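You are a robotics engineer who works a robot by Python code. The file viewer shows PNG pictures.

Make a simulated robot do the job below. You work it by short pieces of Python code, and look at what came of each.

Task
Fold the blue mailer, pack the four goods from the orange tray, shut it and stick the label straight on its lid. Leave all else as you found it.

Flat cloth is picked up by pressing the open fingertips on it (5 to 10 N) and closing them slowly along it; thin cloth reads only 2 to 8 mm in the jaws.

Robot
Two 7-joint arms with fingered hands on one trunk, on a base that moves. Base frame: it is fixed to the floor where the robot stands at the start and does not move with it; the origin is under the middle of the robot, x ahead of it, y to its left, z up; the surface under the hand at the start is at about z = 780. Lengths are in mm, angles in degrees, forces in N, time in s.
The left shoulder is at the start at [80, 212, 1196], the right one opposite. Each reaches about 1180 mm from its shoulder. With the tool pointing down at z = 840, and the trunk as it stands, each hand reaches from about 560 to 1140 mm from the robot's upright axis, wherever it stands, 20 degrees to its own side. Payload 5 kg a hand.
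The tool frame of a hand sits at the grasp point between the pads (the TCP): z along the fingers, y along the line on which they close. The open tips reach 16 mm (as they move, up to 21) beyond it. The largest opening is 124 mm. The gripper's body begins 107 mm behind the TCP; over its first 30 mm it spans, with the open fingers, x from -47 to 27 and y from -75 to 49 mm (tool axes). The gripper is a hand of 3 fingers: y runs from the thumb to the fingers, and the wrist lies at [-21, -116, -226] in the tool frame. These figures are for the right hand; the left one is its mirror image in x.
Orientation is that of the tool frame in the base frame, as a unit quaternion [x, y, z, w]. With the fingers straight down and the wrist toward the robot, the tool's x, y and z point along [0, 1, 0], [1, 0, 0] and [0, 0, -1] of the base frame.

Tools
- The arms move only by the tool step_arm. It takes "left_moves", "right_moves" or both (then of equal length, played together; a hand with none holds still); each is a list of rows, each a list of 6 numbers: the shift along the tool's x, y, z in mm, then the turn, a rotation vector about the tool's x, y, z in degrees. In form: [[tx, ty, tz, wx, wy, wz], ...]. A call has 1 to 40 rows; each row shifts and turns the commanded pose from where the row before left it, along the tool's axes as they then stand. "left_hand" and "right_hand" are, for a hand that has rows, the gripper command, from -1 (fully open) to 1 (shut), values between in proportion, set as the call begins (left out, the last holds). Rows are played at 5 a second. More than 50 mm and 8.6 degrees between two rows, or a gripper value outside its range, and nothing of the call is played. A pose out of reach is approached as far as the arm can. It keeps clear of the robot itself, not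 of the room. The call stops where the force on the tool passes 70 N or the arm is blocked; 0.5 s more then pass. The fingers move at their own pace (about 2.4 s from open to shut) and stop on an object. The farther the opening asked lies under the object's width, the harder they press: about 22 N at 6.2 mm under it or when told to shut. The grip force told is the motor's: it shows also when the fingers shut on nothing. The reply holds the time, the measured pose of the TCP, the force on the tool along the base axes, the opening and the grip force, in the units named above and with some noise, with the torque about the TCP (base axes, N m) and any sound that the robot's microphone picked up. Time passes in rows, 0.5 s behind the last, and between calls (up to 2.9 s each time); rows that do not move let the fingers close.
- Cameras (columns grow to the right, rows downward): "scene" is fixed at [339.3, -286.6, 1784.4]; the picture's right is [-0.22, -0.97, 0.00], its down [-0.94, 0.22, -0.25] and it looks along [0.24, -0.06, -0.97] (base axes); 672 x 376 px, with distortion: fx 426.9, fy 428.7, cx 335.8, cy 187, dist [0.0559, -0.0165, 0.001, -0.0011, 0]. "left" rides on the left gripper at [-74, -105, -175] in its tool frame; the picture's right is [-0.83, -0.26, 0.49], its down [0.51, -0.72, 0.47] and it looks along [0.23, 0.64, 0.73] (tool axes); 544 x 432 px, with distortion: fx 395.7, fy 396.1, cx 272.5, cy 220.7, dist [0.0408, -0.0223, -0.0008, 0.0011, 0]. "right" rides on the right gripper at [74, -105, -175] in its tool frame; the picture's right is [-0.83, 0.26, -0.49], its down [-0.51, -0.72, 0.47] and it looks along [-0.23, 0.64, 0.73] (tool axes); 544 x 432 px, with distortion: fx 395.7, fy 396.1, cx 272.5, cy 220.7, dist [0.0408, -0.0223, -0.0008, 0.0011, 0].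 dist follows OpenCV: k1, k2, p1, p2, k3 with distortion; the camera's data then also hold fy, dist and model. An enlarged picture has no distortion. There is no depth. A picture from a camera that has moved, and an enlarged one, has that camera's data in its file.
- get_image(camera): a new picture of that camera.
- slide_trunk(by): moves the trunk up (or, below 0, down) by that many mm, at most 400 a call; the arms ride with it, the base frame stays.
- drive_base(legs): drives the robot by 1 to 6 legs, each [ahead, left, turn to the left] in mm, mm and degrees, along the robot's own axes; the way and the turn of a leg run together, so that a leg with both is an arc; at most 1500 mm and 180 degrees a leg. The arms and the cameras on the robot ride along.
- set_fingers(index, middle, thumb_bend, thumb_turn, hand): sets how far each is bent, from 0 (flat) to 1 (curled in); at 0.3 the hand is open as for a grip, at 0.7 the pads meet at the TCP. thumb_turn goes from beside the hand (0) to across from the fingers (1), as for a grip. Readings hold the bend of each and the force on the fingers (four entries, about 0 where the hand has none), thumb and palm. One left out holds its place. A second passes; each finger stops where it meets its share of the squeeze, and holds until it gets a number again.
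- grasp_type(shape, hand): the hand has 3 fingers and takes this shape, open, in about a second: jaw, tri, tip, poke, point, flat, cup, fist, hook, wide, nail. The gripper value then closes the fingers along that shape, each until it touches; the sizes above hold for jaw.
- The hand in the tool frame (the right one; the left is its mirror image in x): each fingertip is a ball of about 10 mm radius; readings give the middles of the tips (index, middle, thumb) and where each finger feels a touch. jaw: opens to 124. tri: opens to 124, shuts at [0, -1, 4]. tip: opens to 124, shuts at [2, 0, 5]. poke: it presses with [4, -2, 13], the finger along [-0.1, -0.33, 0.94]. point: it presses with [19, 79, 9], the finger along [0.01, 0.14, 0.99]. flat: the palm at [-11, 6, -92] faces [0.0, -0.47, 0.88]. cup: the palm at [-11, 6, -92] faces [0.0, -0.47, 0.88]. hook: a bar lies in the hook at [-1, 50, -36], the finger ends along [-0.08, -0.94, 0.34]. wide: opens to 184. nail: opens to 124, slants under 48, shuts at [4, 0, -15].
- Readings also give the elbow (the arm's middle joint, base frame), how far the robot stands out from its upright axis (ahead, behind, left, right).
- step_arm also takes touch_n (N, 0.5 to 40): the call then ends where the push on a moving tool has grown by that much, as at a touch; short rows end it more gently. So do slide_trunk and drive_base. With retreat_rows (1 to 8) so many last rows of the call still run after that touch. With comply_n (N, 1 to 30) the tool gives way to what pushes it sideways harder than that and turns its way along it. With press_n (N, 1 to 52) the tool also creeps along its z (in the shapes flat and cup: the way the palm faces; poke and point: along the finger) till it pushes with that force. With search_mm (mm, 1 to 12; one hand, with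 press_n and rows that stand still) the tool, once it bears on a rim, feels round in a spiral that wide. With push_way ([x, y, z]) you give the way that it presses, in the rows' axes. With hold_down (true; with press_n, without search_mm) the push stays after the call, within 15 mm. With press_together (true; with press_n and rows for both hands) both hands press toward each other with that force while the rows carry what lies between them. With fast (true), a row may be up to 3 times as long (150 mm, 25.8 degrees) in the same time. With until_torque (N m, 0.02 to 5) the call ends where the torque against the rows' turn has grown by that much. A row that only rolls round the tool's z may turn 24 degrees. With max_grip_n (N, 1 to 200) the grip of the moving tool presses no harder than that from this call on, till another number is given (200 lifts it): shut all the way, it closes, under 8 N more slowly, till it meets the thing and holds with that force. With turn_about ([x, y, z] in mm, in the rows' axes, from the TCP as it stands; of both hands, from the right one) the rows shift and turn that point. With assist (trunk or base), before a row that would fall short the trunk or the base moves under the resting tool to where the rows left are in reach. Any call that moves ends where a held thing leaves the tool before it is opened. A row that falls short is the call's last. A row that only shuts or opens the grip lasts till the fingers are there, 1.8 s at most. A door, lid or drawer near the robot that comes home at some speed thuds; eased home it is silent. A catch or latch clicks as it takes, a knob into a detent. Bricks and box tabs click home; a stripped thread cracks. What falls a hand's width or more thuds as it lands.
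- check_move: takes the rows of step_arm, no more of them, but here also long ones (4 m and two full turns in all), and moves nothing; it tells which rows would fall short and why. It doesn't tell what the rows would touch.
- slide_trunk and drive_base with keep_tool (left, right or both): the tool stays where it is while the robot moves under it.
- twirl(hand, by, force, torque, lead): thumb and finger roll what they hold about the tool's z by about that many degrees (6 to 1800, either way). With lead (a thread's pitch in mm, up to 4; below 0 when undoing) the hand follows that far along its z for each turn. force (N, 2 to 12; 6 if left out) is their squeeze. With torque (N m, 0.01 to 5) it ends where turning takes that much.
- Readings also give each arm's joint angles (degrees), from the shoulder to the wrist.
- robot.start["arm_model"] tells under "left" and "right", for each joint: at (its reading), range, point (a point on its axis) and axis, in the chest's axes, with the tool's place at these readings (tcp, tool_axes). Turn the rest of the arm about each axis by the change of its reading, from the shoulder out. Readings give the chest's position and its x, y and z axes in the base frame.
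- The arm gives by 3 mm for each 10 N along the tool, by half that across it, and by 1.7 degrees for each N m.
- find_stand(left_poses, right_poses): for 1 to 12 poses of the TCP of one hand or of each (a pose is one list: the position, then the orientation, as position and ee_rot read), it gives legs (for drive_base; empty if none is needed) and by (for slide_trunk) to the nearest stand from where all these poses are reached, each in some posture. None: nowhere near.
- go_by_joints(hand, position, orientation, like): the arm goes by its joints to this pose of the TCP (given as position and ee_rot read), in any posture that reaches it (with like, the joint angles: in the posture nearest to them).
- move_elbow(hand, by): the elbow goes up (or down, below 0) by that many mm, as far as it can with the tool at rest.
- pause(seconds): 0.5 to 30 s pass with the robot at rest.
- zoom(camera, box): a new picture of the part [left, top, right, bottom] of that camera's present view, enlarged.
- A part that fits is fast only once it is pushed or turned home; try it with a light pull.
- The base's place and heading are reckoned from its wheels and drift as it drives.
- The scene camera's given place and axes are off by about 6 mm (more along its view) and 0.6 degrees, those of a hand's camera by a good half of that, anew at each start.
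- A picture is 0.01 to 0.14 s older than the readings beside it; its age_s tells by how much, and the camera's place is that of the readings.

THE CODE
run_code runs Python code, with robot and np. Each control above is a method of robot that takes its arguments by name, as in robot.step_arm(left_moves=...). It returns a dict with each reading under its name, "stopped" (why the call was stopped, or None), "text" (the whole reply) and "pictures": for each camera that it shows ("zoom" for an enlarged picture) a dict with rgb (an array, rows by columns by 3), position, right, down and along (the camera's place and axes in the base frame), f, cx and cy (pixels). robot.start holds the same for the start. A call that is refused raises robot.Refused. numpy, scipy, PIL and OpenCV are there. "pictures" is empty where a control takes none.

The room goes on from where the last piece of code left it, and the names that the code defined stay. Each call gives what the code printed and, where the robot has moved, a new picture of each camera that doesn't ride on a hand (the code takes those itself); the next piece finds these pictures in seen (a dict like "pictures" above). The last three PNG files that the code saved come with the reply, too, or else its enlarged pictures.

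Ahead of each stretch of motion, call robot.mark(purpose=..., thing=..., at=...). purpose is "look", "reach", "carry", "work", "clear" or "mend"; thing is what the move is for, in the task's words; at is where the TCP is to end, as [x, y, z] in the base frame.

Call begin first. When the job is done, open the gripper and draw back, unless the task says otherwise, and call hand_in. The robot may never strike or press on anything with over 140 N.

Request:
begin()

```text
The code runs in /workdir/runs/start0.
clock: 0.0
left_position: [721.0, 82.4, 932.4]
left_ee_rot: [0.707, 0.707, 0.0, 0.001]
left_contact_force: [-0.4, -0.9, 0.0]
left_ft_torque: [0.02, -0.01, -0.02]
left_opening: 123.8
left_finger_force: 0.0
left_shape: jaw
left_bend: [0.3, 0.3, 0.3, 0.97]
left_finger forces: [0.0, 0.0, 0.0, 0.0, 0.0, 0.0]
left_fingertips: [[-8.9, 71.7, 4.4], [16.6, 71.8, 5.0], [0.4, -71.3, 2.9]]
left_joint angles: [65.2, 11.7, -22.9, 117.8, 10.7, -110.9, 27.6]
left_elbow: [378.8, 295.6, 829.5]
right_position: [500.2, -434.0, 925.1]
right_ee_rot: [0.707, 0.707, 0.001, 0.0]
right_contact_force: [0.2, 0.0, -0.1]
right_ft_torque: [-0.02, -0.02, -0.02]
right_opening: 123.7
right_finger_force: 0.0
right_shape: jaw
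right_bend: [0.3, 0.3, 0.3, 0.97]
right_finger forces: [0.0, 0.0, 0.0, 0.0, 0.1, 0.0]
right_fingertips: [[8.4, 70.1, 3.8], [-15.8, 72.2, 5.4], [-0.6, -71.7, 2.1]]
right_joint angles: [39.3, 118.6, -33.9, 138.9, 48.2, -30.8, 71.6]
right_elbow: [74.7, -642.1, 1409.7]
trunk travel left (down, up): [-391.0, 173.0]
robot x, y, heading: [-2.0, -3.5, -0.1]
stands out: [817.0, 274.0, 374.0, 735.0]
chest position: [62.6, 0.5, 1206.1]
chest axes: [[0.8635, 0.0, -0.5044], [0.0, 1.0, 0.0], [0.5044, 0.0, 0.8635]]
at 0 s; pictures: scene
```

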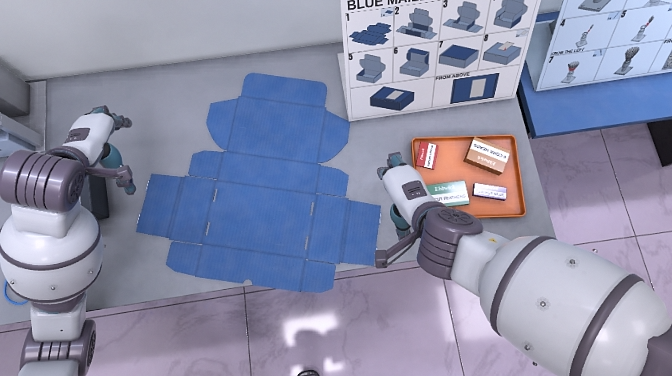

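```python
import os
print(os.getcwd())
print(robot.start.keys())
print({k:v for k,v in robot.start['pictures']['scene'].items() if k!='rgb'})
print(robot.start['arm_model'])
from PIL import Image
z=robot.zoom(camera='scene',box=[335,0,535,125])
print(z['text'])
print({k:(v if k!='rgb' else v.shape) for k,v in z['pictures']['zoom'].items()})
z=robot.zoom(camera='scene',box=[120,60,400,300])
z=robot.zoom(camera='scene',box=[400,125,540,225])
```

```text
/workdir/runs/start0
dict_keys(['stopped', 'text', 'clock', 'left_position', 'left_ee_rot', 'left_contact_force', 'left_ft_torque', 'left_opening', 'left_finger_force', 'left_shape', 'left_bend', 'left_finger forces', 'left_fingertips', 'left_joint angles', 'left_elbow', 'right_position', 'right_ee_rot', 'right_contact_force', 'right_ft_torque', 'right_opening', 'right_finger_force', 'right_shape', 'right_bend', 'right_finger forces', 'right_fingertips', 'right_joint angles', 'right_elbow', 'trunk travel left (down, up)', 'robot x, y, heading', 'stands out', 'chest position', 'chest axes', 'pictures', 'arm_model'])
{'position': array([ 339.3, -286.6, 1784.4]), 'right': array([-0.2244, -0.9745,  0.    ]), 'down': array([-0.9445,  0.2175, -0.2463]), 'along': array([ 0.2401, -0.0553, -0.9692]), 'f': 426.9, 'cx': 335.8, 'cy': 187.0, 'fy': 428.7, 'dist': array([ 0.0559, -0.0165,  0.001 , -0.0011,  0.    ]), 'model': 'radial', 'age_s': 0.022}
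{'left': {'at': [65.23, 11.67, -22.89, 117.83, 10.68, -110.92, 27.59], 'range': [[-66.0, 170.0], [-23.0, 147.0], [-147.0, 147.0], [2.0, 144.0], [-164.0, 164.0], [-115.0, 115.0], [-172.0, 172.0]], 'point': [[20.0, 127.9, 0.0], [20.0, 211.7, 0.0], [147.6, 240.8, -58.9], [461.8, 294.8, -167.4], [496.2, 233.9, -39.5], [493.0, 104.4, 231.4], [543.8, 104.3, 210.2]], 'axis': [[0.0, -1.0, 0.0], [0.419, 0.0, 0.908], [-0.8892, -0.2023, 0.4103], [0.0062, -0.9022, -0.4313], [0.0106, 0.4313, -0.9021], [-0.1791, -0.8868, -0.4261], [-0.9227, 0.0012, 0.3855]], 'slides': [False, False, False, False, False, False, False], 'tcp': [706.8, 82.7, 95.2], 'tool_axes': [[0.0007, 1.0, -0.0015], [0.8632, 0.0002, 0.5049], [0.5049, -0.0016, -0.8632]]}, 'right': {'at': [39.29, 118.58, -33.93, 138.85, 48.17, -30.76, 71.6], 'range': [[-66.0, 170.0], [-23.0, 147.0], [-147.0, 147.0], [2.0, 144.0], [-164.0, 164.0], [-115.0, 115.0], [-172.0, 172.0]], 'point': [[20.0, -128.0, 0.0], [20.0, -211.7, 0.0], [-23.5, -337.8, 53.1], [-90.7, -641.5, 182.3], [48.7, -600.8, 169.2], [305.4, -455.0, 114.4], [356.1, -454.9, 93.1]], 'axis': [[0.0, -1.0, 0.0], [-0.7739, 0.0, -0.6333], [-0.3029, -0.8782, 0.3702], [-0.0294, 0.3969, 0.9174], [0.8549, 0.4856, -0.1826], [0.3663, -0.3156, 0.8753], [0.9225, 0.0004, -0.3859]], 'slides': [False, False, False, False, False, False, False], 'tcp': [519.1, -433.5, -21.9], 'tool_axes': [[-0.0004, 1.0, 0.0001], [0.8634, 0.0002, 0.5045], [0.5045, 0.0003, -0.8634]]}}
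3.06 times; it has an f, cx and cy of its own
{'position': array([ 339.3, -286.6, 1784.4]), 'right': array([-0.2244, -0.9745,  0.    ]), 'down': array([-0.9445,  0.2175, -0.2463]), 'along': array([ 0.2401, -0.0553, -0.9692]), 'f': 1305.8, 'cx': 35.6, 'cy': 564.6, 'age_s': 0.022, 'rgb': (378, 672, 3)}
at 0 s; pictures: 002_zoom.png, 003_zoom.png, 004_zoom.png
```

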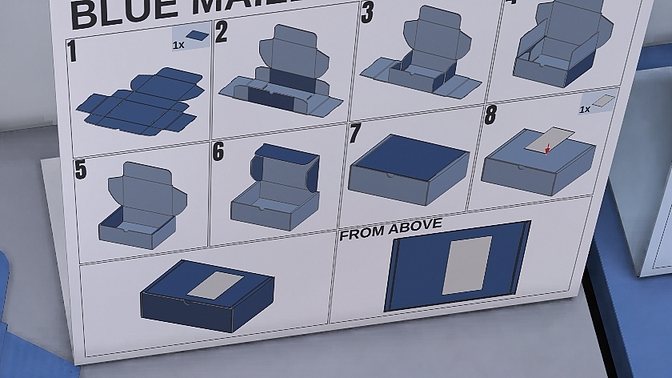

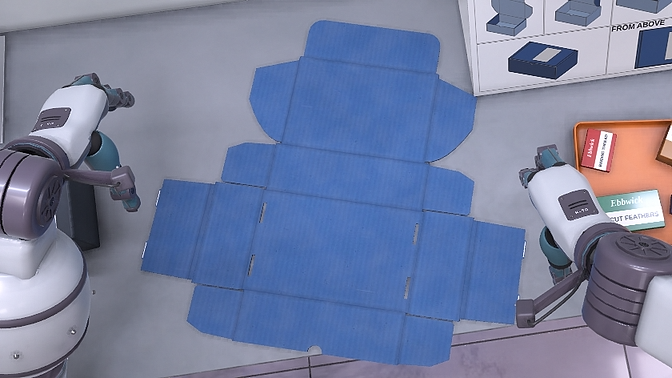

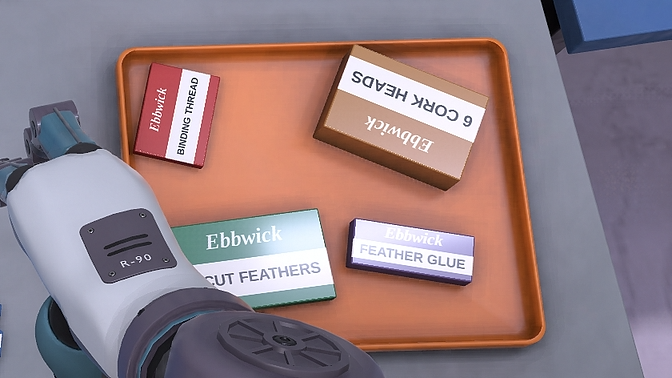

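```python
z=robot.zoom(camera='scene',box=[340,0,440,56])
z=robot.zoom(camera='scene',box=[430,0,540,62])
z=robot.zoom(camera='scene',box=[345,42,445,98])
```

```text
at 0 s; pictures: 005_zoom.png, 006_zoom.png, 007_zoom.png
```

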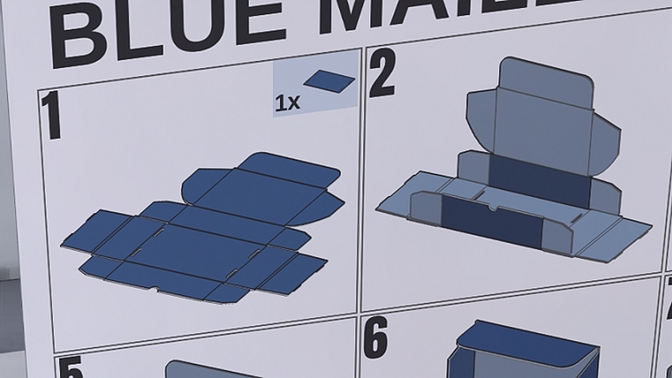

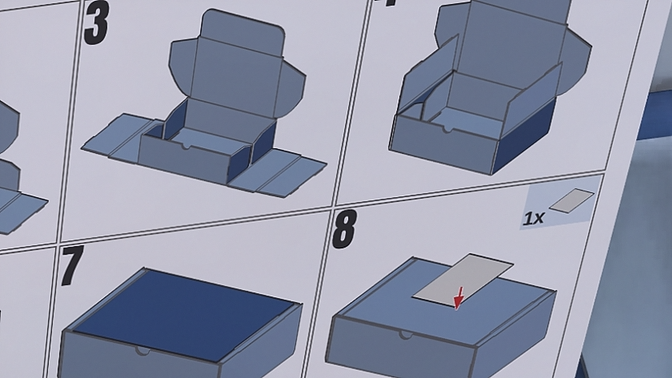

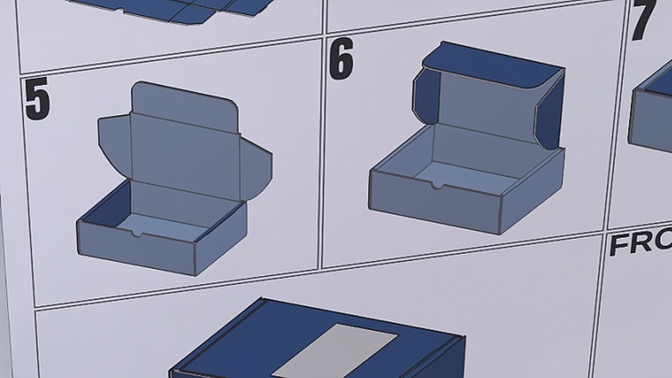

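```python
z=robot.zoom(camera='scene',box=[430,55,530,111])
Image.fromarray(z['pictures']['zoom']['rgb']).save('a.png')
for c in ['left','right']:
    r=robot.get_image(camera=c)
    Image.fromarray(r['pictures'][c]['rgb']).save(c+'.png')
    print({k:v for k,v in r['pictures'][c].items() if k!='rgb'})
```

```text
{'position': array([ 616.2,    9.7, 1106.3]), 'right': array([-0.2613, -0.831 , -0.4911]), 'down': array([-0.721 ,  0.5064, -0.473 ]), 'along': array([ 0.6418,  0.2305, -0.7315]), 'f': 395.7, 'cx': 272.5, 'cy': 220.7, 'fy': 396.1, 'dist': array([ 0.0408, -0.0223, -0.0008,  0.0011,  0.    ]), 'model': 'radial', 'age_s': 0.018}
{'position': array([ 394.6, -359.9, 1099.9]), 'right': array([ 0.261 , -0.8305,  0.4921]), 'down': array([-0.723 , -0.5059, -0.4705]), 'along': array([ 0.6397, -0.233 , -0.7325]), 'f': 395.7, 'cx': 272.5, 'cy': 220.7, 'fy': 396.1, 'dist': array([ 0.0408, -0.0223, -0.0008,  0.0011,  0.    ]), 'model': 'radial', 'age_s': 0.051}
at 0 s; pictures: a.png, left.png, right.png
```

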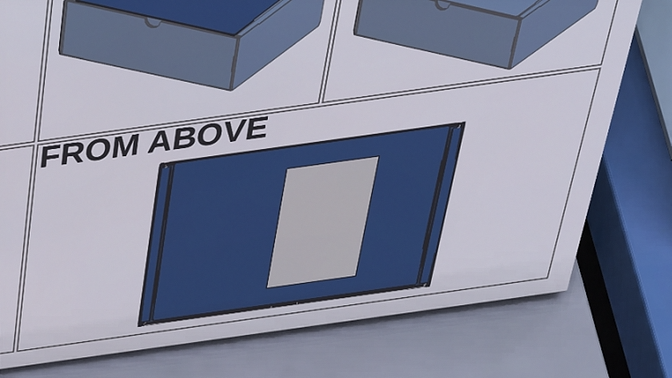

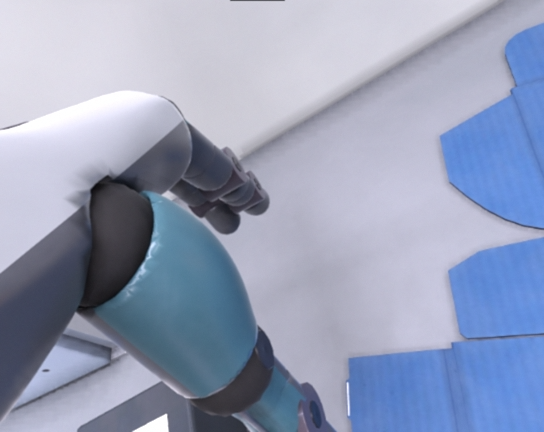

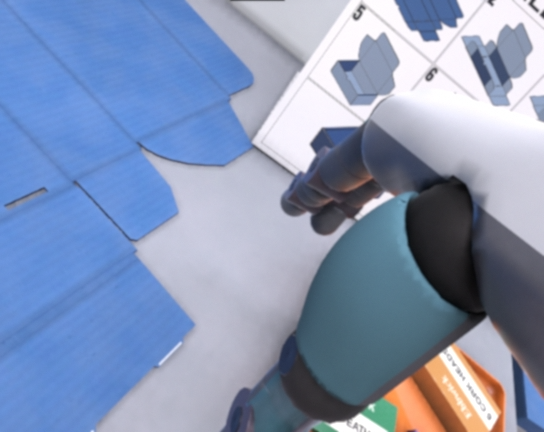

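```python
import cv2
from scipy.spatial.transform import Rotation as Rot
def proj(cam,P):
    P=np.asarray(P,float); d=P-cam['position']
    x=d@cam['right']; y=d@cam['down']; zz=d@cam['along']
    a=x/zz;b=y/zz
    if 'dist' in cam and cam.get('dist') is not None:
        k1,k2,p1,p2,k3=cam['dist']; r2=a*a+b*b
        s=1+k1*r2+k2*r2*r2+k3*r2**3
        a,b=a*s+2*p1*a*b+p2*(r2+2*a*a), b*s+p1*(r2+2*b*b)+2*p2*a*b
    return np.stack([cam['cx']+cam['f']*a,cam['cy']+cam.get('fy',cam['f'])*b],-1)
def ray(cam,uv):
    u,v=uv
    a=(u-cam['cx'])/cam['f']; b=(v-cam['cy'])/cam.get('fy',cam['f'])
    if 'dist' in cam and cam.get('dist') is not None:
        K=np.array([[cam['f'],0,cam['cx']],[0,cam.get('fy',cam['f']),cam['cy']],[0,0,1]])
        a,b=cv2.undistortPoints(np.array([[[u,v]]],float),K,np.array(cam['dist']))[0,0]
    d=a*cam['right']+b*cam['down']+cam['along']
    return d/np.linalg.norm(d)
def onz(cam,uv,z):
    d=ray(cam,uv); t=(z-cam['position'][2])/d[2]
    return cam['position']+t*d
def tri(*obs):
    A=np.zeros((3,3));b=np.zeros(3)
    for cam,uv in obs:
        d=ray(cam,uv);M=np.eye(3)-np.outer(d,d);A+=M;b+=M@cam['position']
    p=np.linalg.solve(A,b)
    return p,[np.linalg.norm(np.cross(p-c['position'],ray(c,u))) for c,u in obs]
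def ortho(cam,x0,x1,y0,y1,z,s=1.5,grid=50):
    # up = +x, left = +y
    H=int((x1-x0)*s);W=int((y1-y0)*s)
    X=x1-(np.arange(H)+.5)/s;Y=y1-(np.arange(W)+.5)/s
    P=np.stack(list(np.meshgrid(X,Y,indexing='ij'))+[np.full((H,W),z)],-1)
    uv=proj(cam,P).astype(np.float32)
    im=cv2.remap(cam['rgb'],uv[...,0],uv[...,1],cv2.INTER_CUBIC)
    if grid:
        for x in np.arange(np.ceil(x0/grid)*grid,x1,grid):
            r=int((x1-x)*s); cv2.line(im,(0,r),(12,r),(255,0,0),1); cv2.putText(im,str(int(x)),(14,r+4),0,.4,(255,0,0),1)
            for y in np.arange(np.ceil(y0/grid)*grid,y1,grid):
                cv2.drawMarker(im,(int((y1-y)*s),r),(255,0,0),cv2.MARKER_CROSS,5,1)
        for y in np.arange(np.ceil(y0/grid)*grid,y1,grid):
            c=int((y1-y)*s); cv2.putText(im,str(int(y)),(c-15,12),0,.4,(255,0,0),1)
    return im
def save(im,n): Image.fromarray(im).save(n)
def zoom(box,cam='scene'):
    return robot.zoom(camera=cam,box=list(box))['pictures']['zoom']
S0=robot.get_image(camera='scene')['pictures']['scene']
L0=robot.get_image(camera='left')['pictures']['left']
R0=robot.get_image(camera='right')['pictures']['right']
save(ortho(S0,250,1050,-800,450,780,s=1.0),'a.png')
z=zoom([0,100,200,320]); save(z['rgb'],'b.png')
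z=zoom([0,320,240,432],'left'); save(z['rgb'],'c.png')
```

```text
at 0 s; pictures: a.png, b.png, c.png
```

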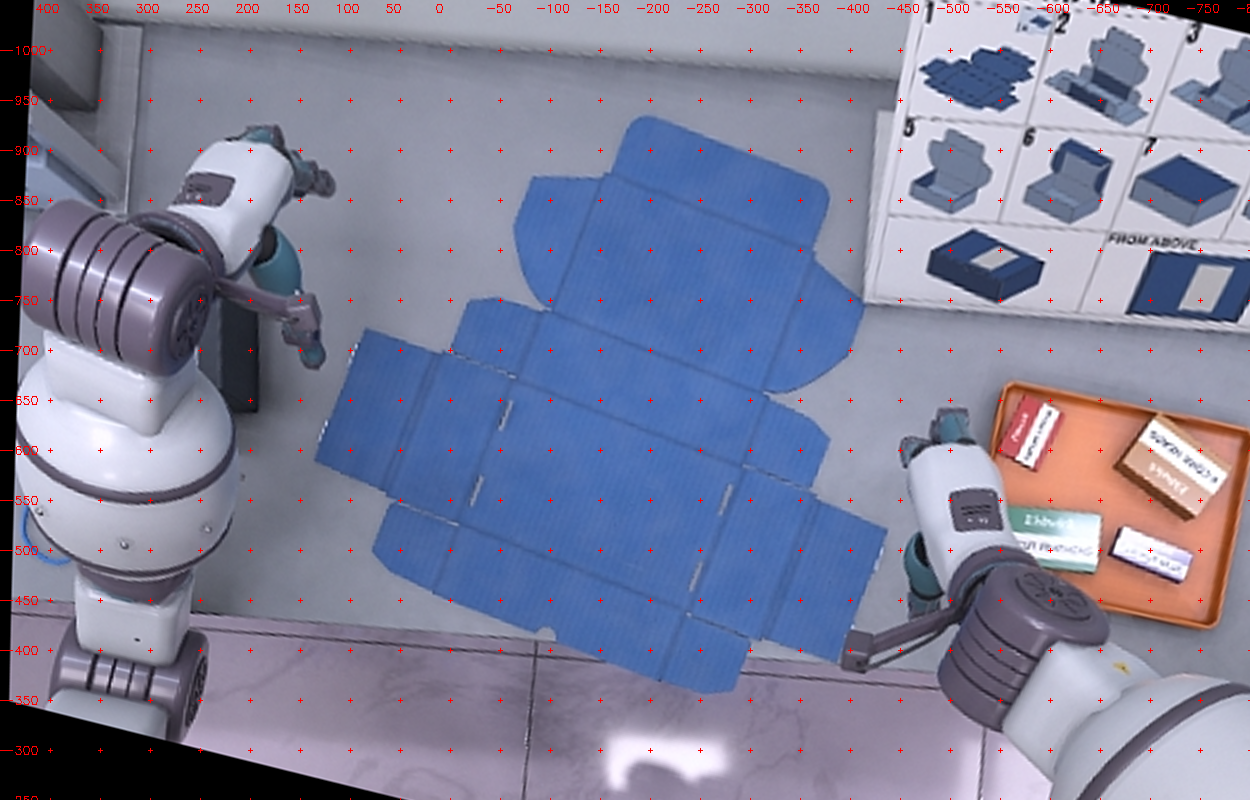

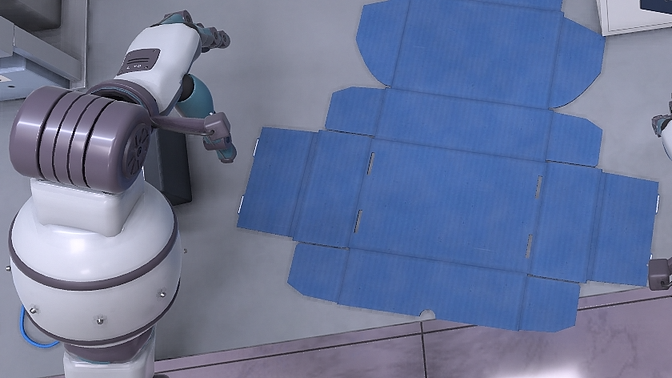

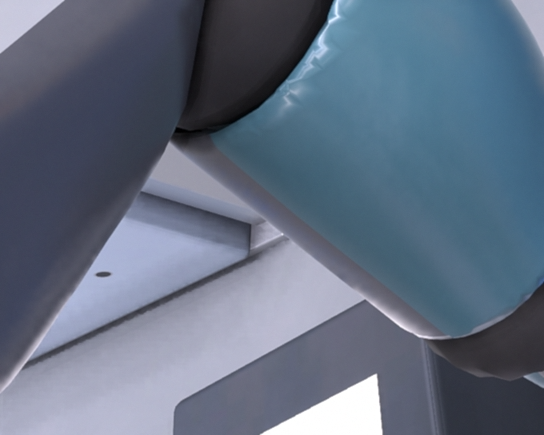

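```python
def orthoF(cams,O,ang,u0,u1,v0,v1,z,s=2,grid=20):
    # frame: u along heading ang (up in picture), v to left
    c,sn=np.cos(np.radians(ang)),np.sin(np.radians(ang))
    H=int((u1-u0)*s);W=int((v1-v0)*s)
    U=u1-(np.arange(H)+.5)/s;V=v1-(np.arange(W)+.5)/s
    UU,VV=np.meshgrid(U,V,indexing='ij')
    P=np.stack([O[0]+c*UU-sn*VV,O[1]+sn*UU+c*VV,np.full((H,W),z)],-1)
    im=np.zeros((H,W,3),np.uint8);best=np.full((H,W),-1.)
    for cam in cams:
        uv=proj(cam,P).astype(np.float32);h,w=cam['rgb'].shape[:2]
        m=np.minimum(np.minimum(uv[...,0],w-1-uv[...,0]),np.minimum(uv[...,1],h-1-uv[...,1]))
        t=cv2.remap(cam['rgb'],uv[...,0],uv[...,1],cv2.INTER_CUBIC)
        k=(m>best)&(m>=0);im[k]=t[k];best[k]=m[k]
    if grid:
        for x in np.arange(np.ceil(u0/grid)*grid,u1,grid):
            r=int((u1-x)*s); cv2.putText(im,str(int(x)),(2,r+4),0,.35,(255,255,0),1)
            for y in np.arange(np.ceil(v0/grid)*grid,v1,grid):
                cv2.drawMarker(im,(int((v1-y)*s),r),(255,0,0),cv2.MARKER_CROSS,3,1)
        for y in np.arange(np.ceil(v0/grid)*grid,v1,grid):
            cc=int((v1-y)*s); cv2.putText(im,str(int(y)),(cc-12,10),0,.35,(255,255,0),1)
    return im
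def tiles(x0,y0,x1,y1,w=134,h=75):
    out=[]
    nx=max(1,int(np.ceil((x1-x0-10)/(w-10))));ny=max(1,int(np.ceil((y1-y0-10)/(h-10))))
    for x in np.linspace(x0,max(x0,x1-w),nx):
        for y in np.linspace(y0,max(y0,y1-h),ny):
            out.append(zoom([int(x),int(y),int(x)+w,int(y)+h]))
    return out
T0=tiles(125,60,395,300)
im=orthoF(T0,[558,-150],-20,-180,400,-320,320,783,s=2)
save(im,'a.png')
```

```text
at 0 s; pictures: a.png
```

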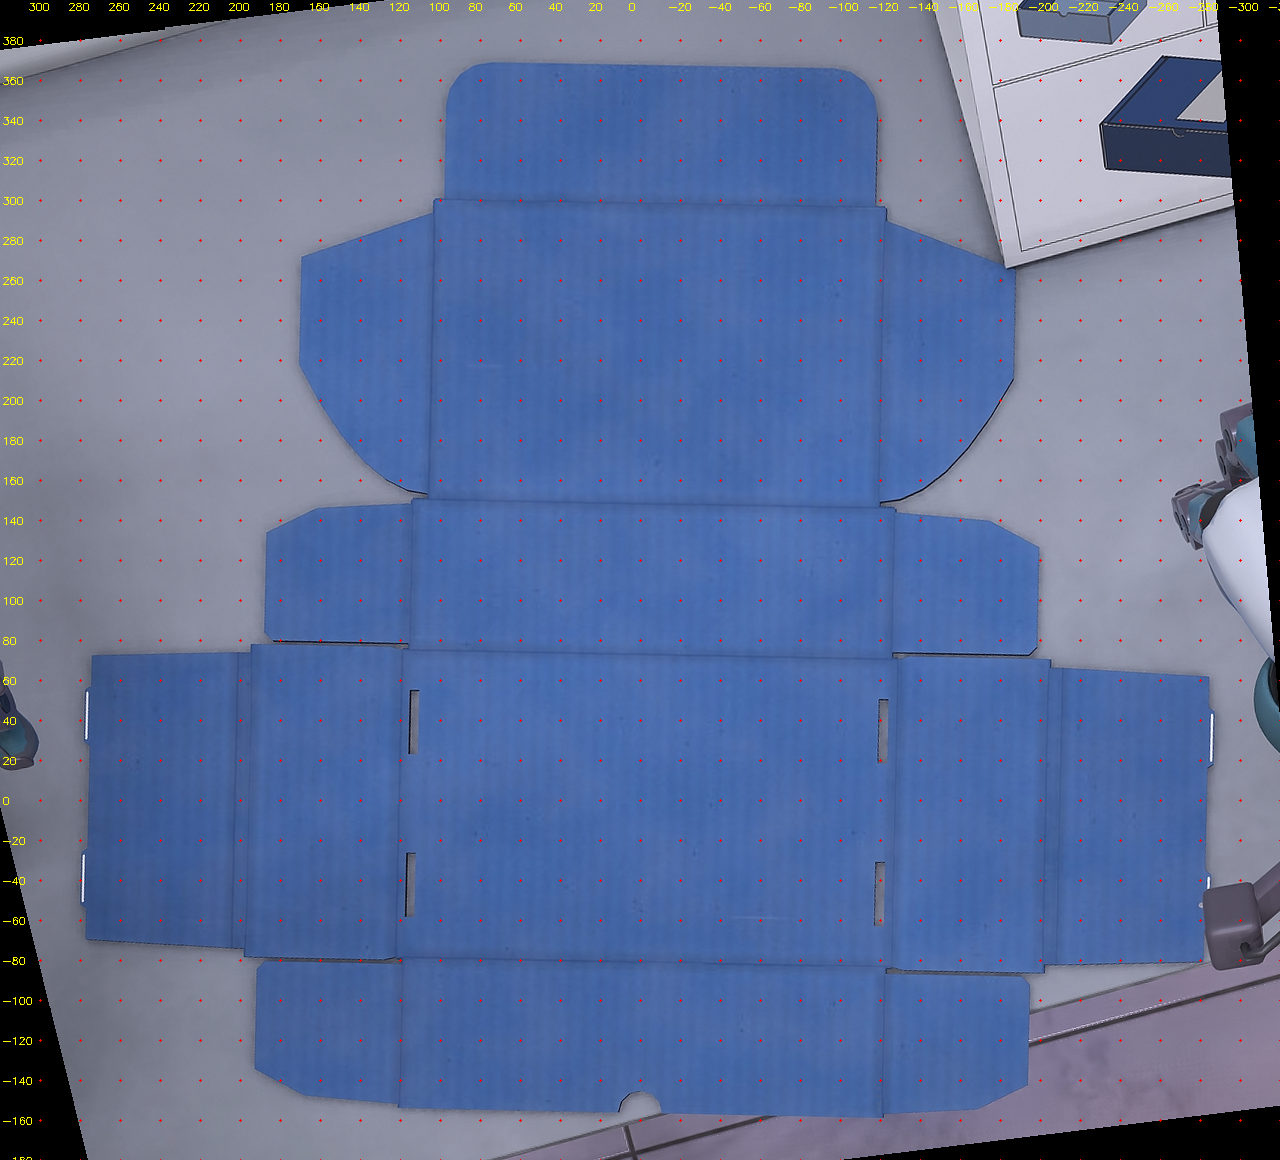

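```python
O0=np.array([553.0,-152.5]);A0=-20.95
def tilesH(cam,x0,y0,x1,y1,w=136,h=108):
    out=[]
    nx=max(1,int(np.ceil((x1-x0-10)/(w-10))));ny=max(1,int(np.ceil((y1-y0-10)/(h-10))))
    for x in np.linspace(x0,max(x0,x1-w),nx):
        for y in np.linspace(y0,max(y0,y1-h),ny):
            out.append(zoom([int(x),int(y),int(x)+w,int(y)+h],cam))
    return out
TL0=tilesH('left',330,0,544,432);TR0=tilesH('right',0,0,280,432)
im=orthoF(TL0+TR0,O0,A0,-180,400,-320,320,782,s=2);save(im,'a.png')
im=orthoF(T0,O0,A0,-180,400,-320,320,782,s=2);save(im,'b.png')
```

```text
at 0 s; pictures: a.png, b.png
```

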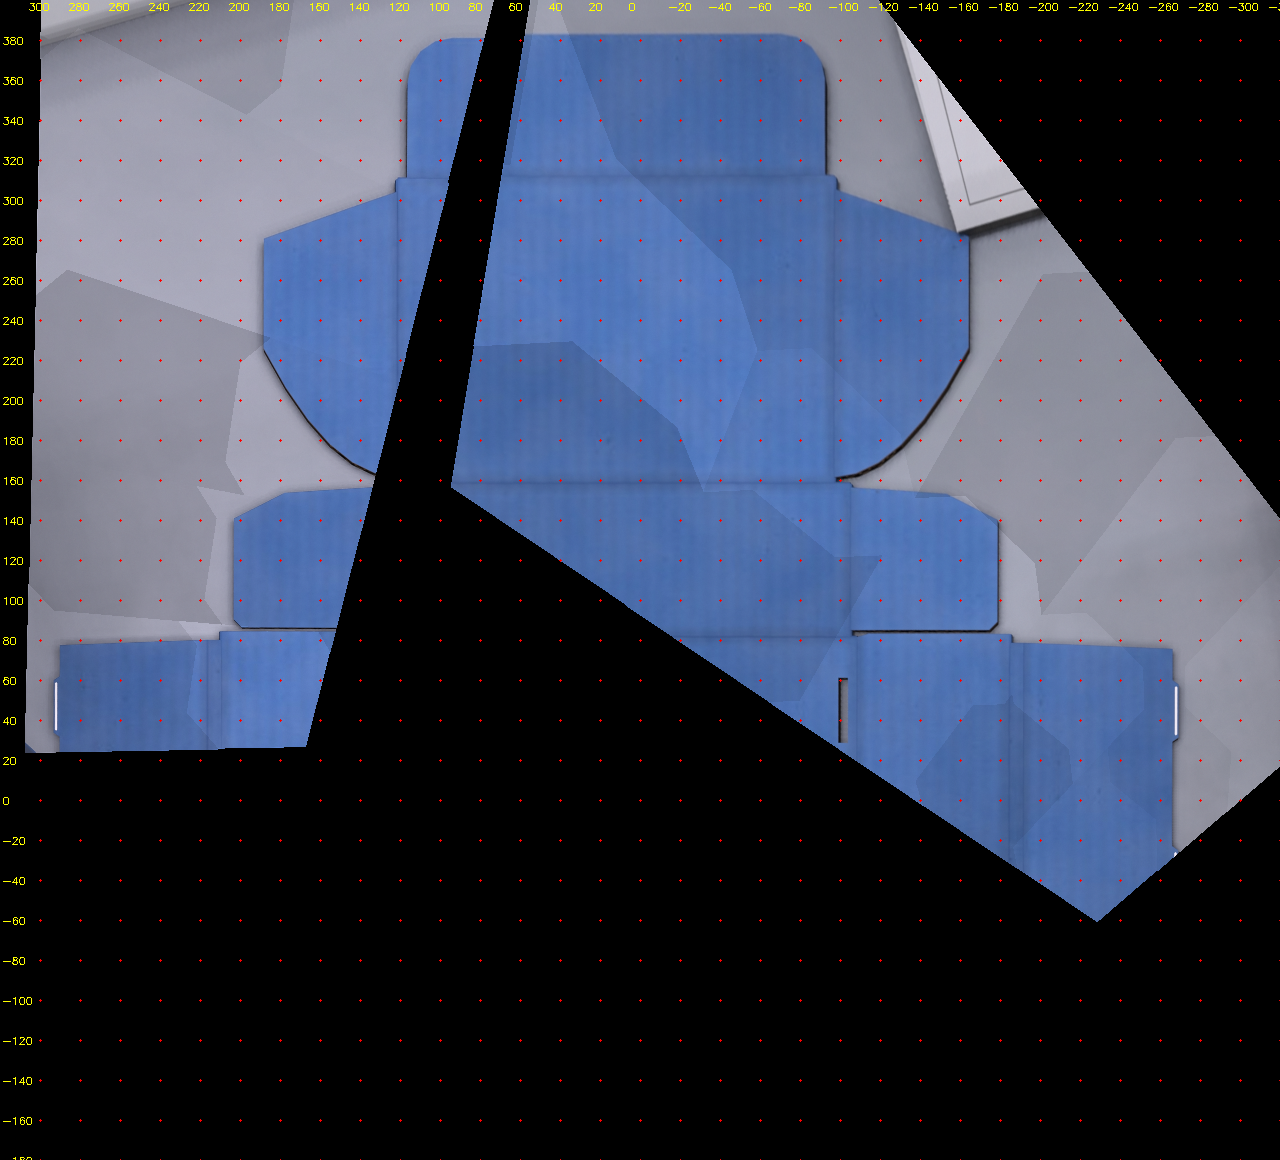

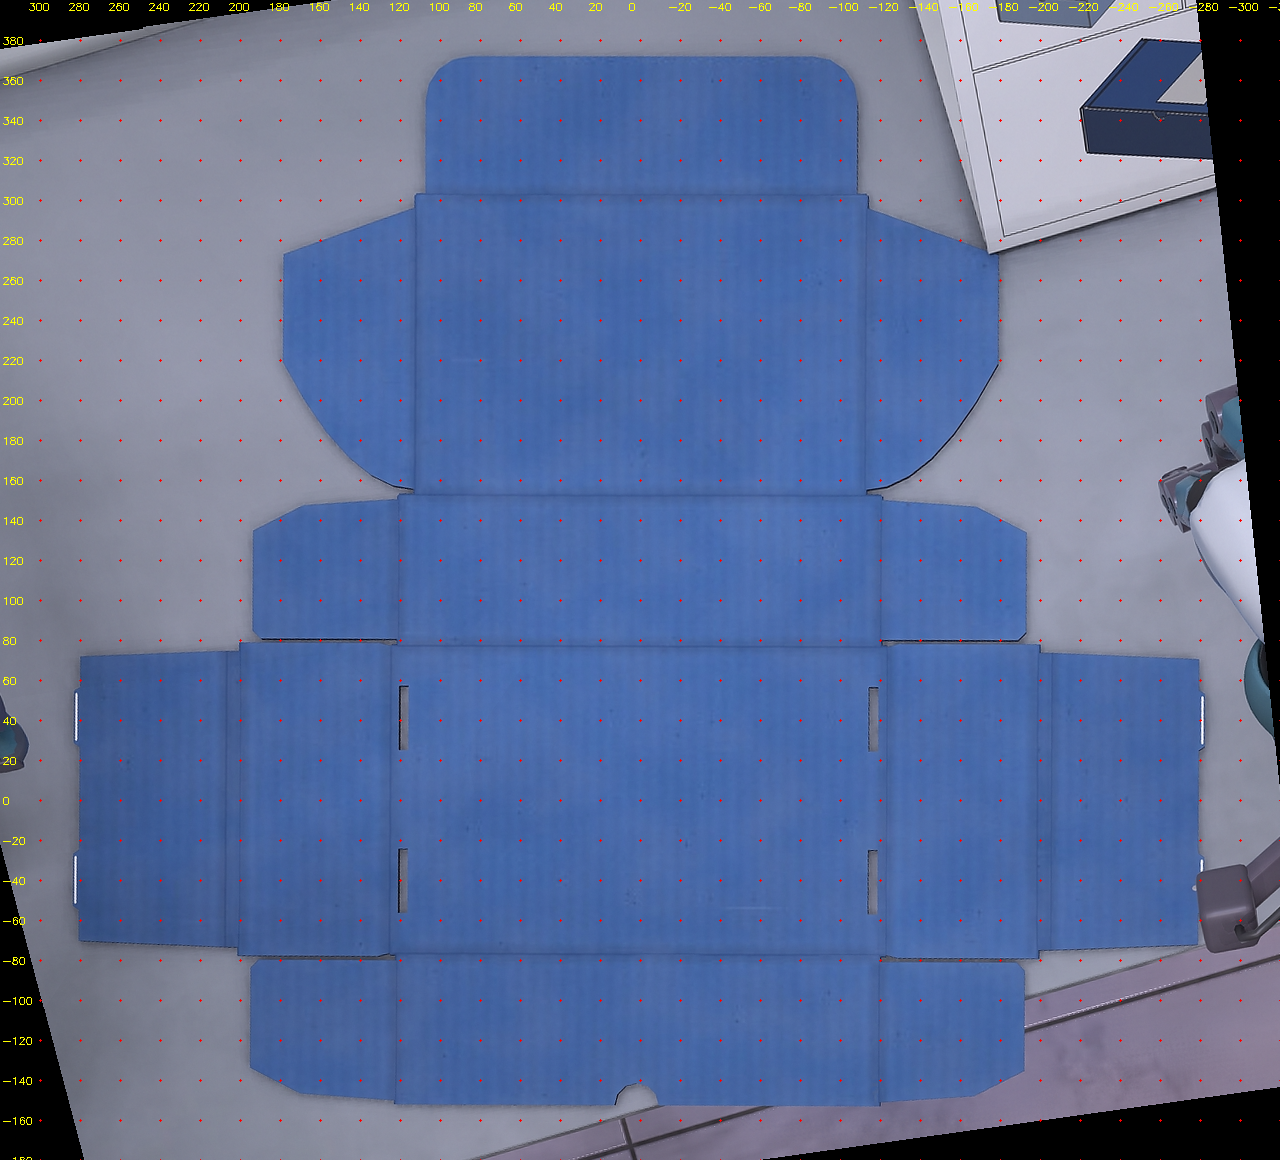

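```python
from scipy.optimize import least_squares
AM=robot.start['arm_model']
def rv(v): return Rot.from_rotvec(np.asarray(v,float),degrees=True).as_matrix()
def fk(hand,q,chest,pts=False):
    m=AM[hand];R=np.eye(3);t=np.zeros(3);P=[]
    for i in range(7):
        a=np.array(m['axis'][i]);a=a/np.linalg.norm(a);p=np.array(m['point'][i])
        P.append(R@p+t)
        Ri=rv(a*(q[i]-m['at'][i]));ti=p-Ri@p
        t=R@ti+t;R=R@Ri
    cp,C=chest
    pos=cp+C@(R@np.array(m['tcp'])+t);Rt=C@R@np.array(m['tool_axes']).T
    if pts: return pos,Rt,[cp+C@p for p in P]
    return pos,Rt
def chest_of(r): return np.array(r['chest position']),np.array(r['chest axes']).T
st=robot.start
for h in ['left','right']:
    print(fk(h,st[h+'_joint angles'],chest_of(st),True))
def ik(hand,pos,R,chest,q0,w=0.05):
    rg=np.array(AM[hand]['range']);q0=np.clip(q0,rg[:,0]+3.1,rg[:,1]-3.1)
    def f(q):
        p,Rt=fk(hand,q,chest)
        return np.r_[p-pos,5*Rot.from_matrix(Rt@R.T).as_rotvec(degrees=True),w*(q-q0)]
    s=least_squares(f,q0,bounds=(rg[:,0]+3,rg[:,1]-3))
    return s.x,np.linalg.norm(s.fun[:6])
z=zoom([180,130,300,250],'left');save(z['rgb'],'a.png')
z=zoom([260,120,400,250],'right');save(z['rgb'],'b.png')
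z=zoom([40,95,170,200]);save(z['rgb'],'c.png')
```

```text
(array([720.93454218,  83.38331263, 931.20970205]), array([[-2.78648959e-04,  1.00004486e+00, -2.89357560e-04],
       [ 1.00000035e+00,  3.25131782e-04, -1.35161296e-03],
       [-1.39977171e-03, -2.89476898e-04, -1.00004525e+00]]), [array([  79.87 ,  128.4  , 1196.012]), array([  79.87 ,  212.2  , 1196.012]), array([ 160.27436842,  241.37358161, 1080.7608013 ]), array([376.70905751, 295.54109416, 828.49606417]), array([471.04385717, 234.61531542, 921.45024765]), array([ 605.21158267,  105.01281489, 1156.76556789]), array([ 638.34576499,  104.92787446, 1112.80689264])])
(array([ 499.6047044 , -432.66503172,  925.58030124]), array([[-4.85052024e-04,  1.00001565e+00, -5.01346129e-05],
       [ 9.99999963e-01,  3.90129348e-04,  1.06539965e-04],
       [ 9.47076736e-05, -5.01530444e-05, -1.00001575e+00]]), [array([  79.87 , -127.5  , 1196.012]), array([  79.87 , -211.2  , 1196.012]), array([  69.07266238, -337.2760314 , 1263.84683838]), array([  76.18018187, -640.91878378, 1409.42784146]), array([ 189.93137016, -600.11694989, 1327.83526309]), array([ 383.87070188, -454.14341317, 1151.0914219 ]), array([ 416.89819607, -454.04563968, 1107.11959972])])
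at 0 s; pictures: a.png, b.png, c.png
```

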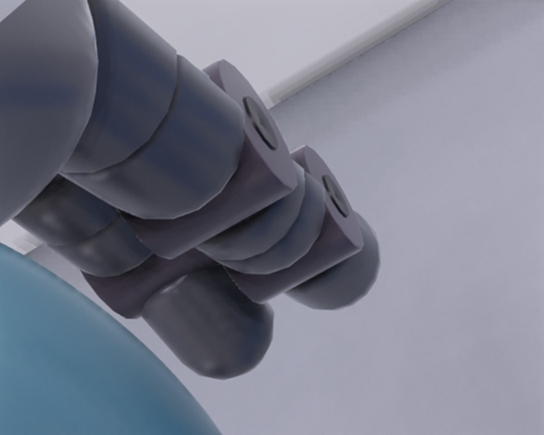

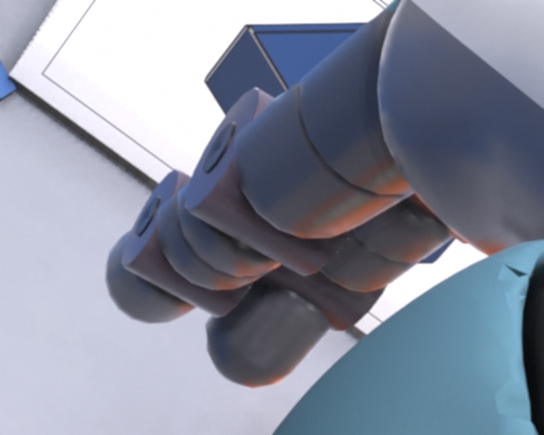

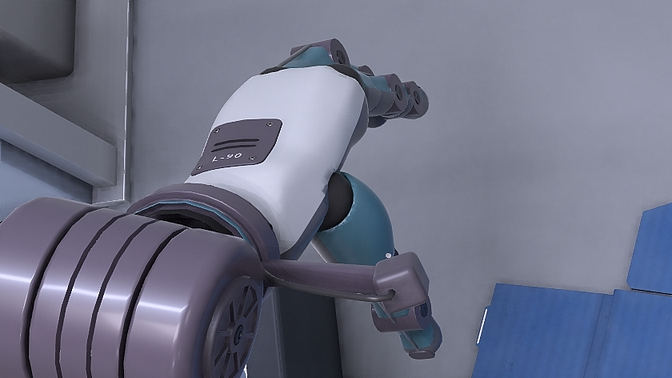

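```python
def frameR(ang): return rv([0,0,ang])
def b2w(O,ang,p,z0=0):
    p=np.asarray(p,float); return (frameR(ang)@p.T).T+np.array([O[0],O[1],z0])
def opix(cam,col,row):  # ortho pixel -> camera pixel
    return proj(cam,b2w(O0,A0,[400-row/2,320-col/2,782]))
names=dict(iwF=0,iwN=1,swF=2,swN=3,earB=4,wing1=5,wing2=6,lid=7,bw=8,fw=9,earF=10)
obsS={('iwF',1):(80,657),('iwN',1):(79,940),('iwF',-1):(1199,660),('swF',1):(240,643),('swN',1):(238,955),('swF',-1):(1040,645),('swN',-1):(1039,958),
('earB',1):(253,531),('earB',-1):(1027,533),('wing1',1):(284,254),('wing2',1):(283,361),('wing2',-1):(998,365),('lid',1):(415,195),('lid',-1):(868,195),('bw',1):(398,495),('bw',-1):(883,496),('fw',1):(395,1104),('fw',-1):(880,1105),('earF',1):(250,1068),('earF',-1):(1024,1071)}
obsL={('iwF',1):(60,645),('swF',1):(220,632),('earB',1):(234,519),('wing1',1):(264,239),('wing2',1):(264,350),('lid',1):(396,179)}
obsR={('iwF',-1):(1172,649),('swF',-1):(1013,634),('earB',-1):(998,523),('wing1',-1):(969,237),('wing2',-1):(969,350),('lid',-1):(838,177),('bw',-1):(853,483)}
D0=dict(iw=(71,279.5),sw=(78,200),earB=(134,193),wing1=(273,178.5),wing2=(219,178.5),lid=(303,113),bw=(152.5,121),fw=(-152,121),earF=(-134,193))
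keys=list(D0)
def adj(cam,e):
    # e: shift (right,down,along) mm, rotvec in the camera's axes deg
    C=np.array([cam['right'],cam['down'],cam['along']]).T
    c=dict(cam);c['position']=cam['position']+C@e[:3];C2=C@rv(e[3:])
    c['right'],c['down'],c['along']=C2.T
    return c
def mp(D,k,s):
    if k in('iwF','swF'): d=D[k[:2]];return [d[0],s*d[1],0]
    if k in('iwN','swN'): d=D[k[:2]];return [-d[0],s*d[1],0]
    return [D[k][0],s*D[k][1],0]
def res(x):
    O=x[:2];A=x[2];z=x[3];D={k:x[22+2*i:24+2*i] for i,k in enumerate(keys)};r=[]
    for cam,ob,e,sg in [(S0,obsS,x[4:10],.25),(L0,obsL,x[10:16],.5),(R0,obsR,x[16:22],.5)]:
        c=adj(cam,e)
        for (k,s),p in ob.items(): r+=list((proj(c,b2w(O,A,mp(D,k,s),z))-opix(cam,*p))/sg)
    r+=list(x[4:10]/[4,4,7,.4,.4,.4])+list(x[10:16]/[2,2,3,.25,.25,.25])+list(x[16:22]/[2,2,3,.25,.25,.25])+[(z-782)/5]
    return np.array(r)
x0=np.r_[O0,A0,782,np.zeros(18),np.ravel([D0[k] for k in keys])]
s=least_squares(res,x0);np.set_printoptions(precision=2,suppress=True,linewidth=160)
x=s.x;print(x[:4],x[4:10],x[10:16],x[16:22],{k:x[22+2*i:24+2*i] for i,k in enumerate(keys)},s.fun,sep='\n')
print(np.sqrt(np.diag(np.linalg.inv(s.jac.T@s.jac)))[:22])
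E={'scene':x[4:10],'left':x[10:16],'right':x[16:22]}
OB=x[:2].copy();AB=x[2];ZB=x[3]
```

```text
[ 560.56 -143.92  -21.15  784.04]
[-4.87 -1.    2.31  0.25 -0.27  0.04]
[-0.32  0.67 -0.1  -0.05 -0.02  0.04]
[ 1.36  0.99  0.85 -0.26 -0.02 -0.07]
{'iw': array([ 70.88, 279.32]), 'sw': array([ 77.93, 199.99]), 'earB': array([133.63, 193.11]), 'wing1': array([272.91, 178.64]), 'wing2': array([218.1 , 178.54]), 'lid': array([302.6 , 113.39]), 'bw': array([152.2 , 121.19]), 'fw': array([-151.79,  121.04]), 'earF': array([-134.37,  193.16])}
[ 0.69 -0.22  0.03  0.2   0.15 -0.15 -0.62 -0.12 -0.4  -0.13 -0.04  0.16 -0.22 -0.19  0.37  0.52 -0.35  0.38  0.12 -0.52  0.18  1.4   0.18 -0.54 -0.14 -0.62
  0.23 -0.03 -0.38 -0.2  -0.31 -0.06 -0.24 -0.49 -0.36  0.37  0.48  0.07  0.46  0.11  0.11  0.39 -0.35 -0.45  0.2   0.57  0.19 -0.18 -0.12 -0.57 -0.01  0.3
  0.27  0.41 -0.81 -0.54  1.54 -0.44 -0.45  0.9   0.18  0.17 -0.61 -0.24 -0.11  0.01 -1.22 -0.25  0.33  0.63 -0.68  0.09 -0.16  0.34 -0.03 -0.21 -0.08  0.16
  0.68  0.5   0.28 -1.02 -0.06 -0.27  0.41]
[1.91 1.7  0.16 2.85 2.88 2.86 4.46 0.16 0.16 0.16 1.79 1.67 2.17 0.21 0.22 0.19 1.67 1.72 2.06 0.19 0.2  0.2 ]
at 0 s; pictures: none, as the robot has not moved
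```

```python
def Z(box,cam='scene'): return adj(zoom(box,cam),E[cam])
def G(cam='scene'): return adj(robot.get_image(camera=cam)['pictures'][cam],E[cam])
def pose(r,h): return np.array(r[h+'_position']),Rot.from_quat(r[h+'_ee_rot']).as_matrix()
zl=Z([180,130,300,250],'left');zs=Z([40,95,170,200])
pL,RL=pose(st,'left')
for n,a,b in [('PIP',(262,123),(376,96)),('DIP',(336,195),(402,93)),('tip',(333,262),(414,103))]:
    p,e=tri((zl,a),(zs,b));print(n,RL.T@(p-pL),e)
print([proj(zl,pL+RL@np.array(t)) for t in st['left_fingertips']],[proj(zs,pL+RL@np.array(t)) for t in st['left_fingertips']])
z1=Z([80,95,150,135]);save(z1['rgb'],'a.png')
z2=Z([85,155,155,200]);save(z2['rgb'],'b.png')
z3=Z([200,300,380,432],'left');save(z3['rgb'],'c.png')
```

```text
PIP [-20.16  50.22 -50.9 ] [np.float64(5.644291671843128), np.float64(5.64429167184306)]
DIP [-16.69  68.9  -13.68] [np.float64(3.892177540599554), np.float64(3.8921775405994814)]
tip [-9.59 73.74  7.  ] [np.float64(0.4505351073475492), np.float64(0.45053510734758373)]
[array([327.47, 264.21]), array([215.41, 337.26]), array([ 542.82, 1149.11])] [array([410.34, 104.47]), array([367.63, 113.83]), array([419.49, 336.04])]
at 0 s; pictures: a.png, b.png, c.png
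```

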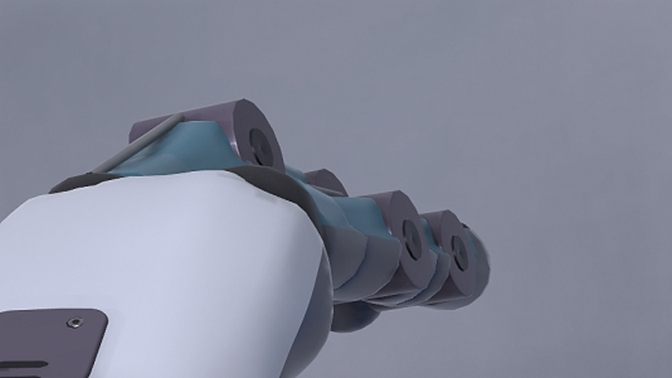

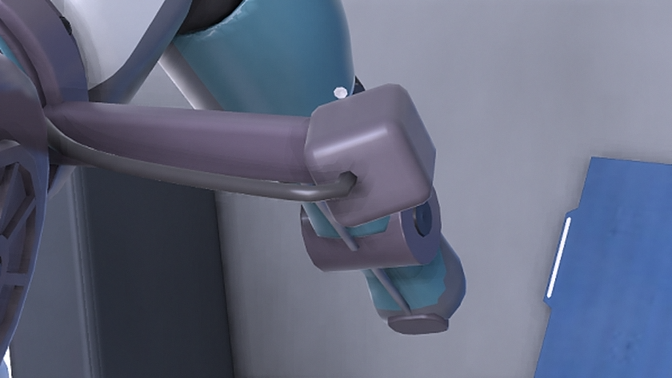

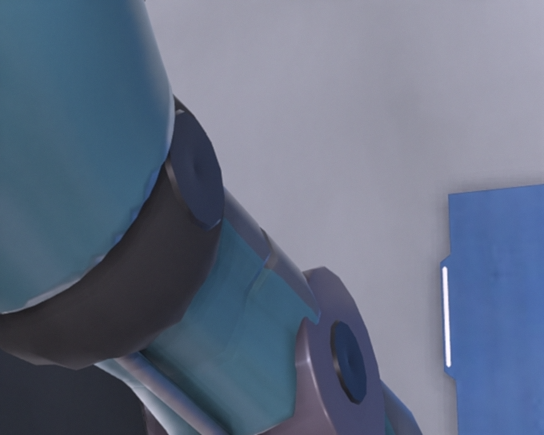

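```python
ZT=782.0
def RB(): return frameR(AB)
def W(p): return b2w(OB,AB,p,ZT)
def Bx(P): return (RB().T@(np.asarray(P,float)-np.array([OB[0],OB[1],ZT])).T).T
def ori(yaw=0,tilt=0,roll=0,lean=None):
    # yaw: heading of tool y in box frame; tilt>0: z swings toward +y; roll: about tool y; lean: extra rotvec in box frame
    R=frameR(yaw)@np.array([[0,1,0],[1,0,0],[0,0,-1.]])@rv([0,roll,0])@rv([-tilt,0,0])
    if lean is not None: R=rv(lean)@R
    return RB()@R
def chest_at(u,v,dz=0):
    p=W([u,v,0]);R=RB();c0,C0=chest_of(st)
    return np.array([p[0],p[1],0])+R@(c0+[0,0,dz]),R@C0
qR0=np.array([40,70,-20,110,20,-50,40.]);qL0=qR0.copy()
tests=[('right',[-150,-100,20],ori(0,35)),('right',[-40,-100,70],ori(0,20)),('right',[170,-150,15],ori(60,25)),('right',[40,-110,70],ori(90,30)),('right',[0,-280,15],ori(90,25)),('right',[0,-120,40],ori(90,0)),
('right',[0,-280,15],ori(-90,-50)),('right',[0,-120,40],ori(-90,0)),('right',[0,-170,40],ori(0,0,30)),('right',[200,-480,20],ori(0,0)),
('left',[25,30,15],ori(-90,0)),('left',[25,30,15],ori(-90,0,lean=[0,-30,0])),('left',[0,280,15],ori(-90,25)),('left',[0,280,15],ori(90,-50)),('left',[60,400,100],ori(0,0))]
for U in(-720,-800):
  ch=chest_at(U,-20);print(U)
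  for h,p,R in tests:
    q,e=ik(h,W(p),R,ch,qR0);_,_,P=fk(h,q,ch,True);print(h,p,q.round(0),round(e,1),'elbow',Bx(P[3]).round(0))
```

```text
-720
right [-150, -100, 20] [ 27.  29. -39. 138. -33. -67.  52.] 0.1 elbow [-635. -445.  -16.]
right [-40, -100, 70] [ 54.  30. -40. 129.  -2. -86.  48.] 0.1 elbow [-442. -448.   35.]
right [170, -150, 15] [ 68.  23. -20.  75.  78. -64. -53.] 0.1 elbow [-340. -406.   83.]
right [40, -110, 70] [ 66.  21. -15.  83.  92. -88. -64.] 0.1 elbow [-353. -396.   67.]
right [0, -280, 15] [ 59.  31.  -8.  81.  95. -96. -74.] 0.1 elbow [-411. -476.   71.]
right [0, -120, 40] [ 72.  30. -35.  94.  78. -89. -49.] 0.1 elbow [-335. -454.  118.]
right [0, -280, 15] [  59.   34.  -15.   98.   55. -111.  115.] 0.1 elbow [-415. -491.   79.]
right [0, -120, 40] [ 115.   25. -101.   95.   72. -112.  160.] 0.2 elbow [-193. -400.  369.]
right [0, -170, 40] [ 55.  43. -28. 114.  48. -63.  50.] 0.0 elbow [-463. -547.   99.]
right [200, -480, 20] [ 76.  41. -28.  71.  44. -66.   8.] 0.1 elbow [-352. -531.  174.]
left [25, 30, 15] [ 74.  24. -38.  89.  74. -87. -50.] 0.1 elbow [-313.  370.  111.]
left [25, 30, 15] [ 71.  38. -49. 107.  60. -58. -50.] 0.1 elbow [-365.  463.  130.]
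left [0, 280, 15] [ 60.  33.  -6.  78.  96. -99. -77.] 0.1 elbow [-411.  447.   79.]
left [0, 280, 15] [  59.   38.  -15.   96.   58. -109.  112.] 0.1 elbow [-425.  477.   94.]
left [60, 400, 100] [ 65.  55. -25. 102.  49. -75.  25.] 0.0 elbow [-451.  577.  199.]
-800
right [-150, -100, 20] [ 36.  28. -37. 130. -26. -65.  51.] 0.1 elbow [-647. -435.  -14.]
right [-40, -100, 70] [ 60.  27. -39. 118.   2. -81.  46.] 0.0 elbow [-478. -431.   51.]
right [170, -150, 15] [ 78.  15. -15.  55.  75. -67. -64.] 0.2 elbow [-353. -346.  127.]
right [40, -110, 70] [ 75.  15. -13.  65.  87. -92. -72.] 0.1 elbow [-370. -350.  108.]
right [0, -280, 15] [ 70.  26.  -9.  64.  89. -99. -81.] 0.1 elbow [-415. -434.  105.]
right [0, -120, 40] [ 78.  23. -33.  79.  75. -92. -57.] 0.1 elbow [-368. -402.  136.]
right [0, -280, 15] [  67.   27.  -14.   84.   47. -112.  106.] 0.1 elbow [-431. -437.   91.]
right [0, -120, 40] [ 112.   21.  -96.   80.   66. -112.  149.] 0.2 elbow [-264. -366.  347.]
right [0, -170, 40] [ 62.  37. -29. 102.  49. -64.  43.] 0.0 elbow [-488. -505.   96.]
right [200, -480, 20] [ 86.  31. -27.  50.  41. -62.  -2.] 0.1 elbow [-356. -464.  206.]
left [25, 30, 15] [ 80.  17. -34.  72.  71. -89. -59.] 0.1 elbow [-349.  315.  136.]
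left [25, 30, 15] [ 74.  31. -46.  94.  63. -61. -60.] 0.1 elbow [-408.  415.  126.]
left [0, 280, 15] [  71.   27.   -7.   60.   89. -102.  -83.] 0.2 elbow [-412.  406.  115.]
left [0, 280, 15] [  68.   29.  -14.   82.   49. -111.  104.] 0.1 elbow [-437.  420.  101.]
left [60, 400, 100] [ 74.  47. -28.  89.  46. -75.  18.] 0.1 elbow [-463.  529.  189.]
at 0 s; pictures: none, as the robot has not moved
```

```python
tgt=W([-750,-20,0]);D=tgt[:2]-np.array([-2,-3.5]);th=AB+0.1
leg=(frameR(-th/2)[:2,:2]@D)*np.radians(th/2)/np.sin(np.radians(th/2))
Lend=np.array([tgt[0],tgt[1],0])+RB()@np.array([723,86,932])
print(leg,th,Lend)
robot.mark(purpose='reach',thing='blue mailer',at=Lend.round(0).tolist())
r=robot.drive_base(legs=[[float(leg[0]),float(leg[1]),float(th)]])
print(r['text']);last=r
L1=G('left');R1=G('right');S1=G()
save(np.hstack([L1['rgb'],R1['rgb']]),'a.png')
```

```text
[-163.     83.81] -21.050614822190667 [559.19 -72.62 932.  ]
clock: 2.2
left_position: [555.6, -69.4, 931.9]
left_ee_rot: [0.824, 0.567, -0.001, 0.002]
left_contact_force: [0.2, -0.1, -0.6]
left_ft_torque: [0.02, 0.02, 0.02]
left_opening: 123.8
left_finger_force: 0.0
left_shape: jaw
left_bend: [0.3, 0.3, 0.3, 0.97]
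left_finger forces: [0.0, 0.0, 0.0, 0.0, 0.0, 0.0]
left_fingertips: [[-8.9, 71.7, 4.4], [16.6, 71.8, 5.0], [0.4, -71.3, 2.9]]
left_joint angles: [65.2, 11.7, -22.9, 117.8, 10.7, -110.9, 27.6]
left_elbow: [309.5, 253.3, 827.0]
right_position: [164.1, -472.3, 925.2]
right_ee_rot: [0.824, 0.567, 0.0, 0.0]
right_contact_force: [-0.6, -0.9, 0.7]
right_ft_torque: [0.0, 0.03, 0.02]
right_opening: 124.0
right_finger_force: 0.1
right_shape: jaw
right_bend: [0.3, 0.3, 0.3, 0.97]
right_finger forces: [0.0, 0.0, 0.1, 0.0, 0.0, 0.0]
right_fingertips: [[8.4, 70.1, 3.8], [-15.8, 72.2, 5.4], [-0.6, -71.7, 2.1]]
right_joint angles: [39.3, 118.6, -33.9, 138.9, 48.1, -30.8, 71.6]
right_elbow: [-308.0, -511.9, 1407.6]
trunk travel left (down, up): [-391.0, 173.0]
robot x, y, heading: [-148.5, 113.5, -20.9]
stands out: [817.0, 273.0, 373.0, 736.0]
chest position: [-88.5, 88.7, 1206.8]
chest axes: [[0.8057, -0.3096, -0.505], [0.3588, 0.9334, 0.0003], [0.4713, -0.1814, 0.8631]]
at 2 s; pictures: scene, a.png
```

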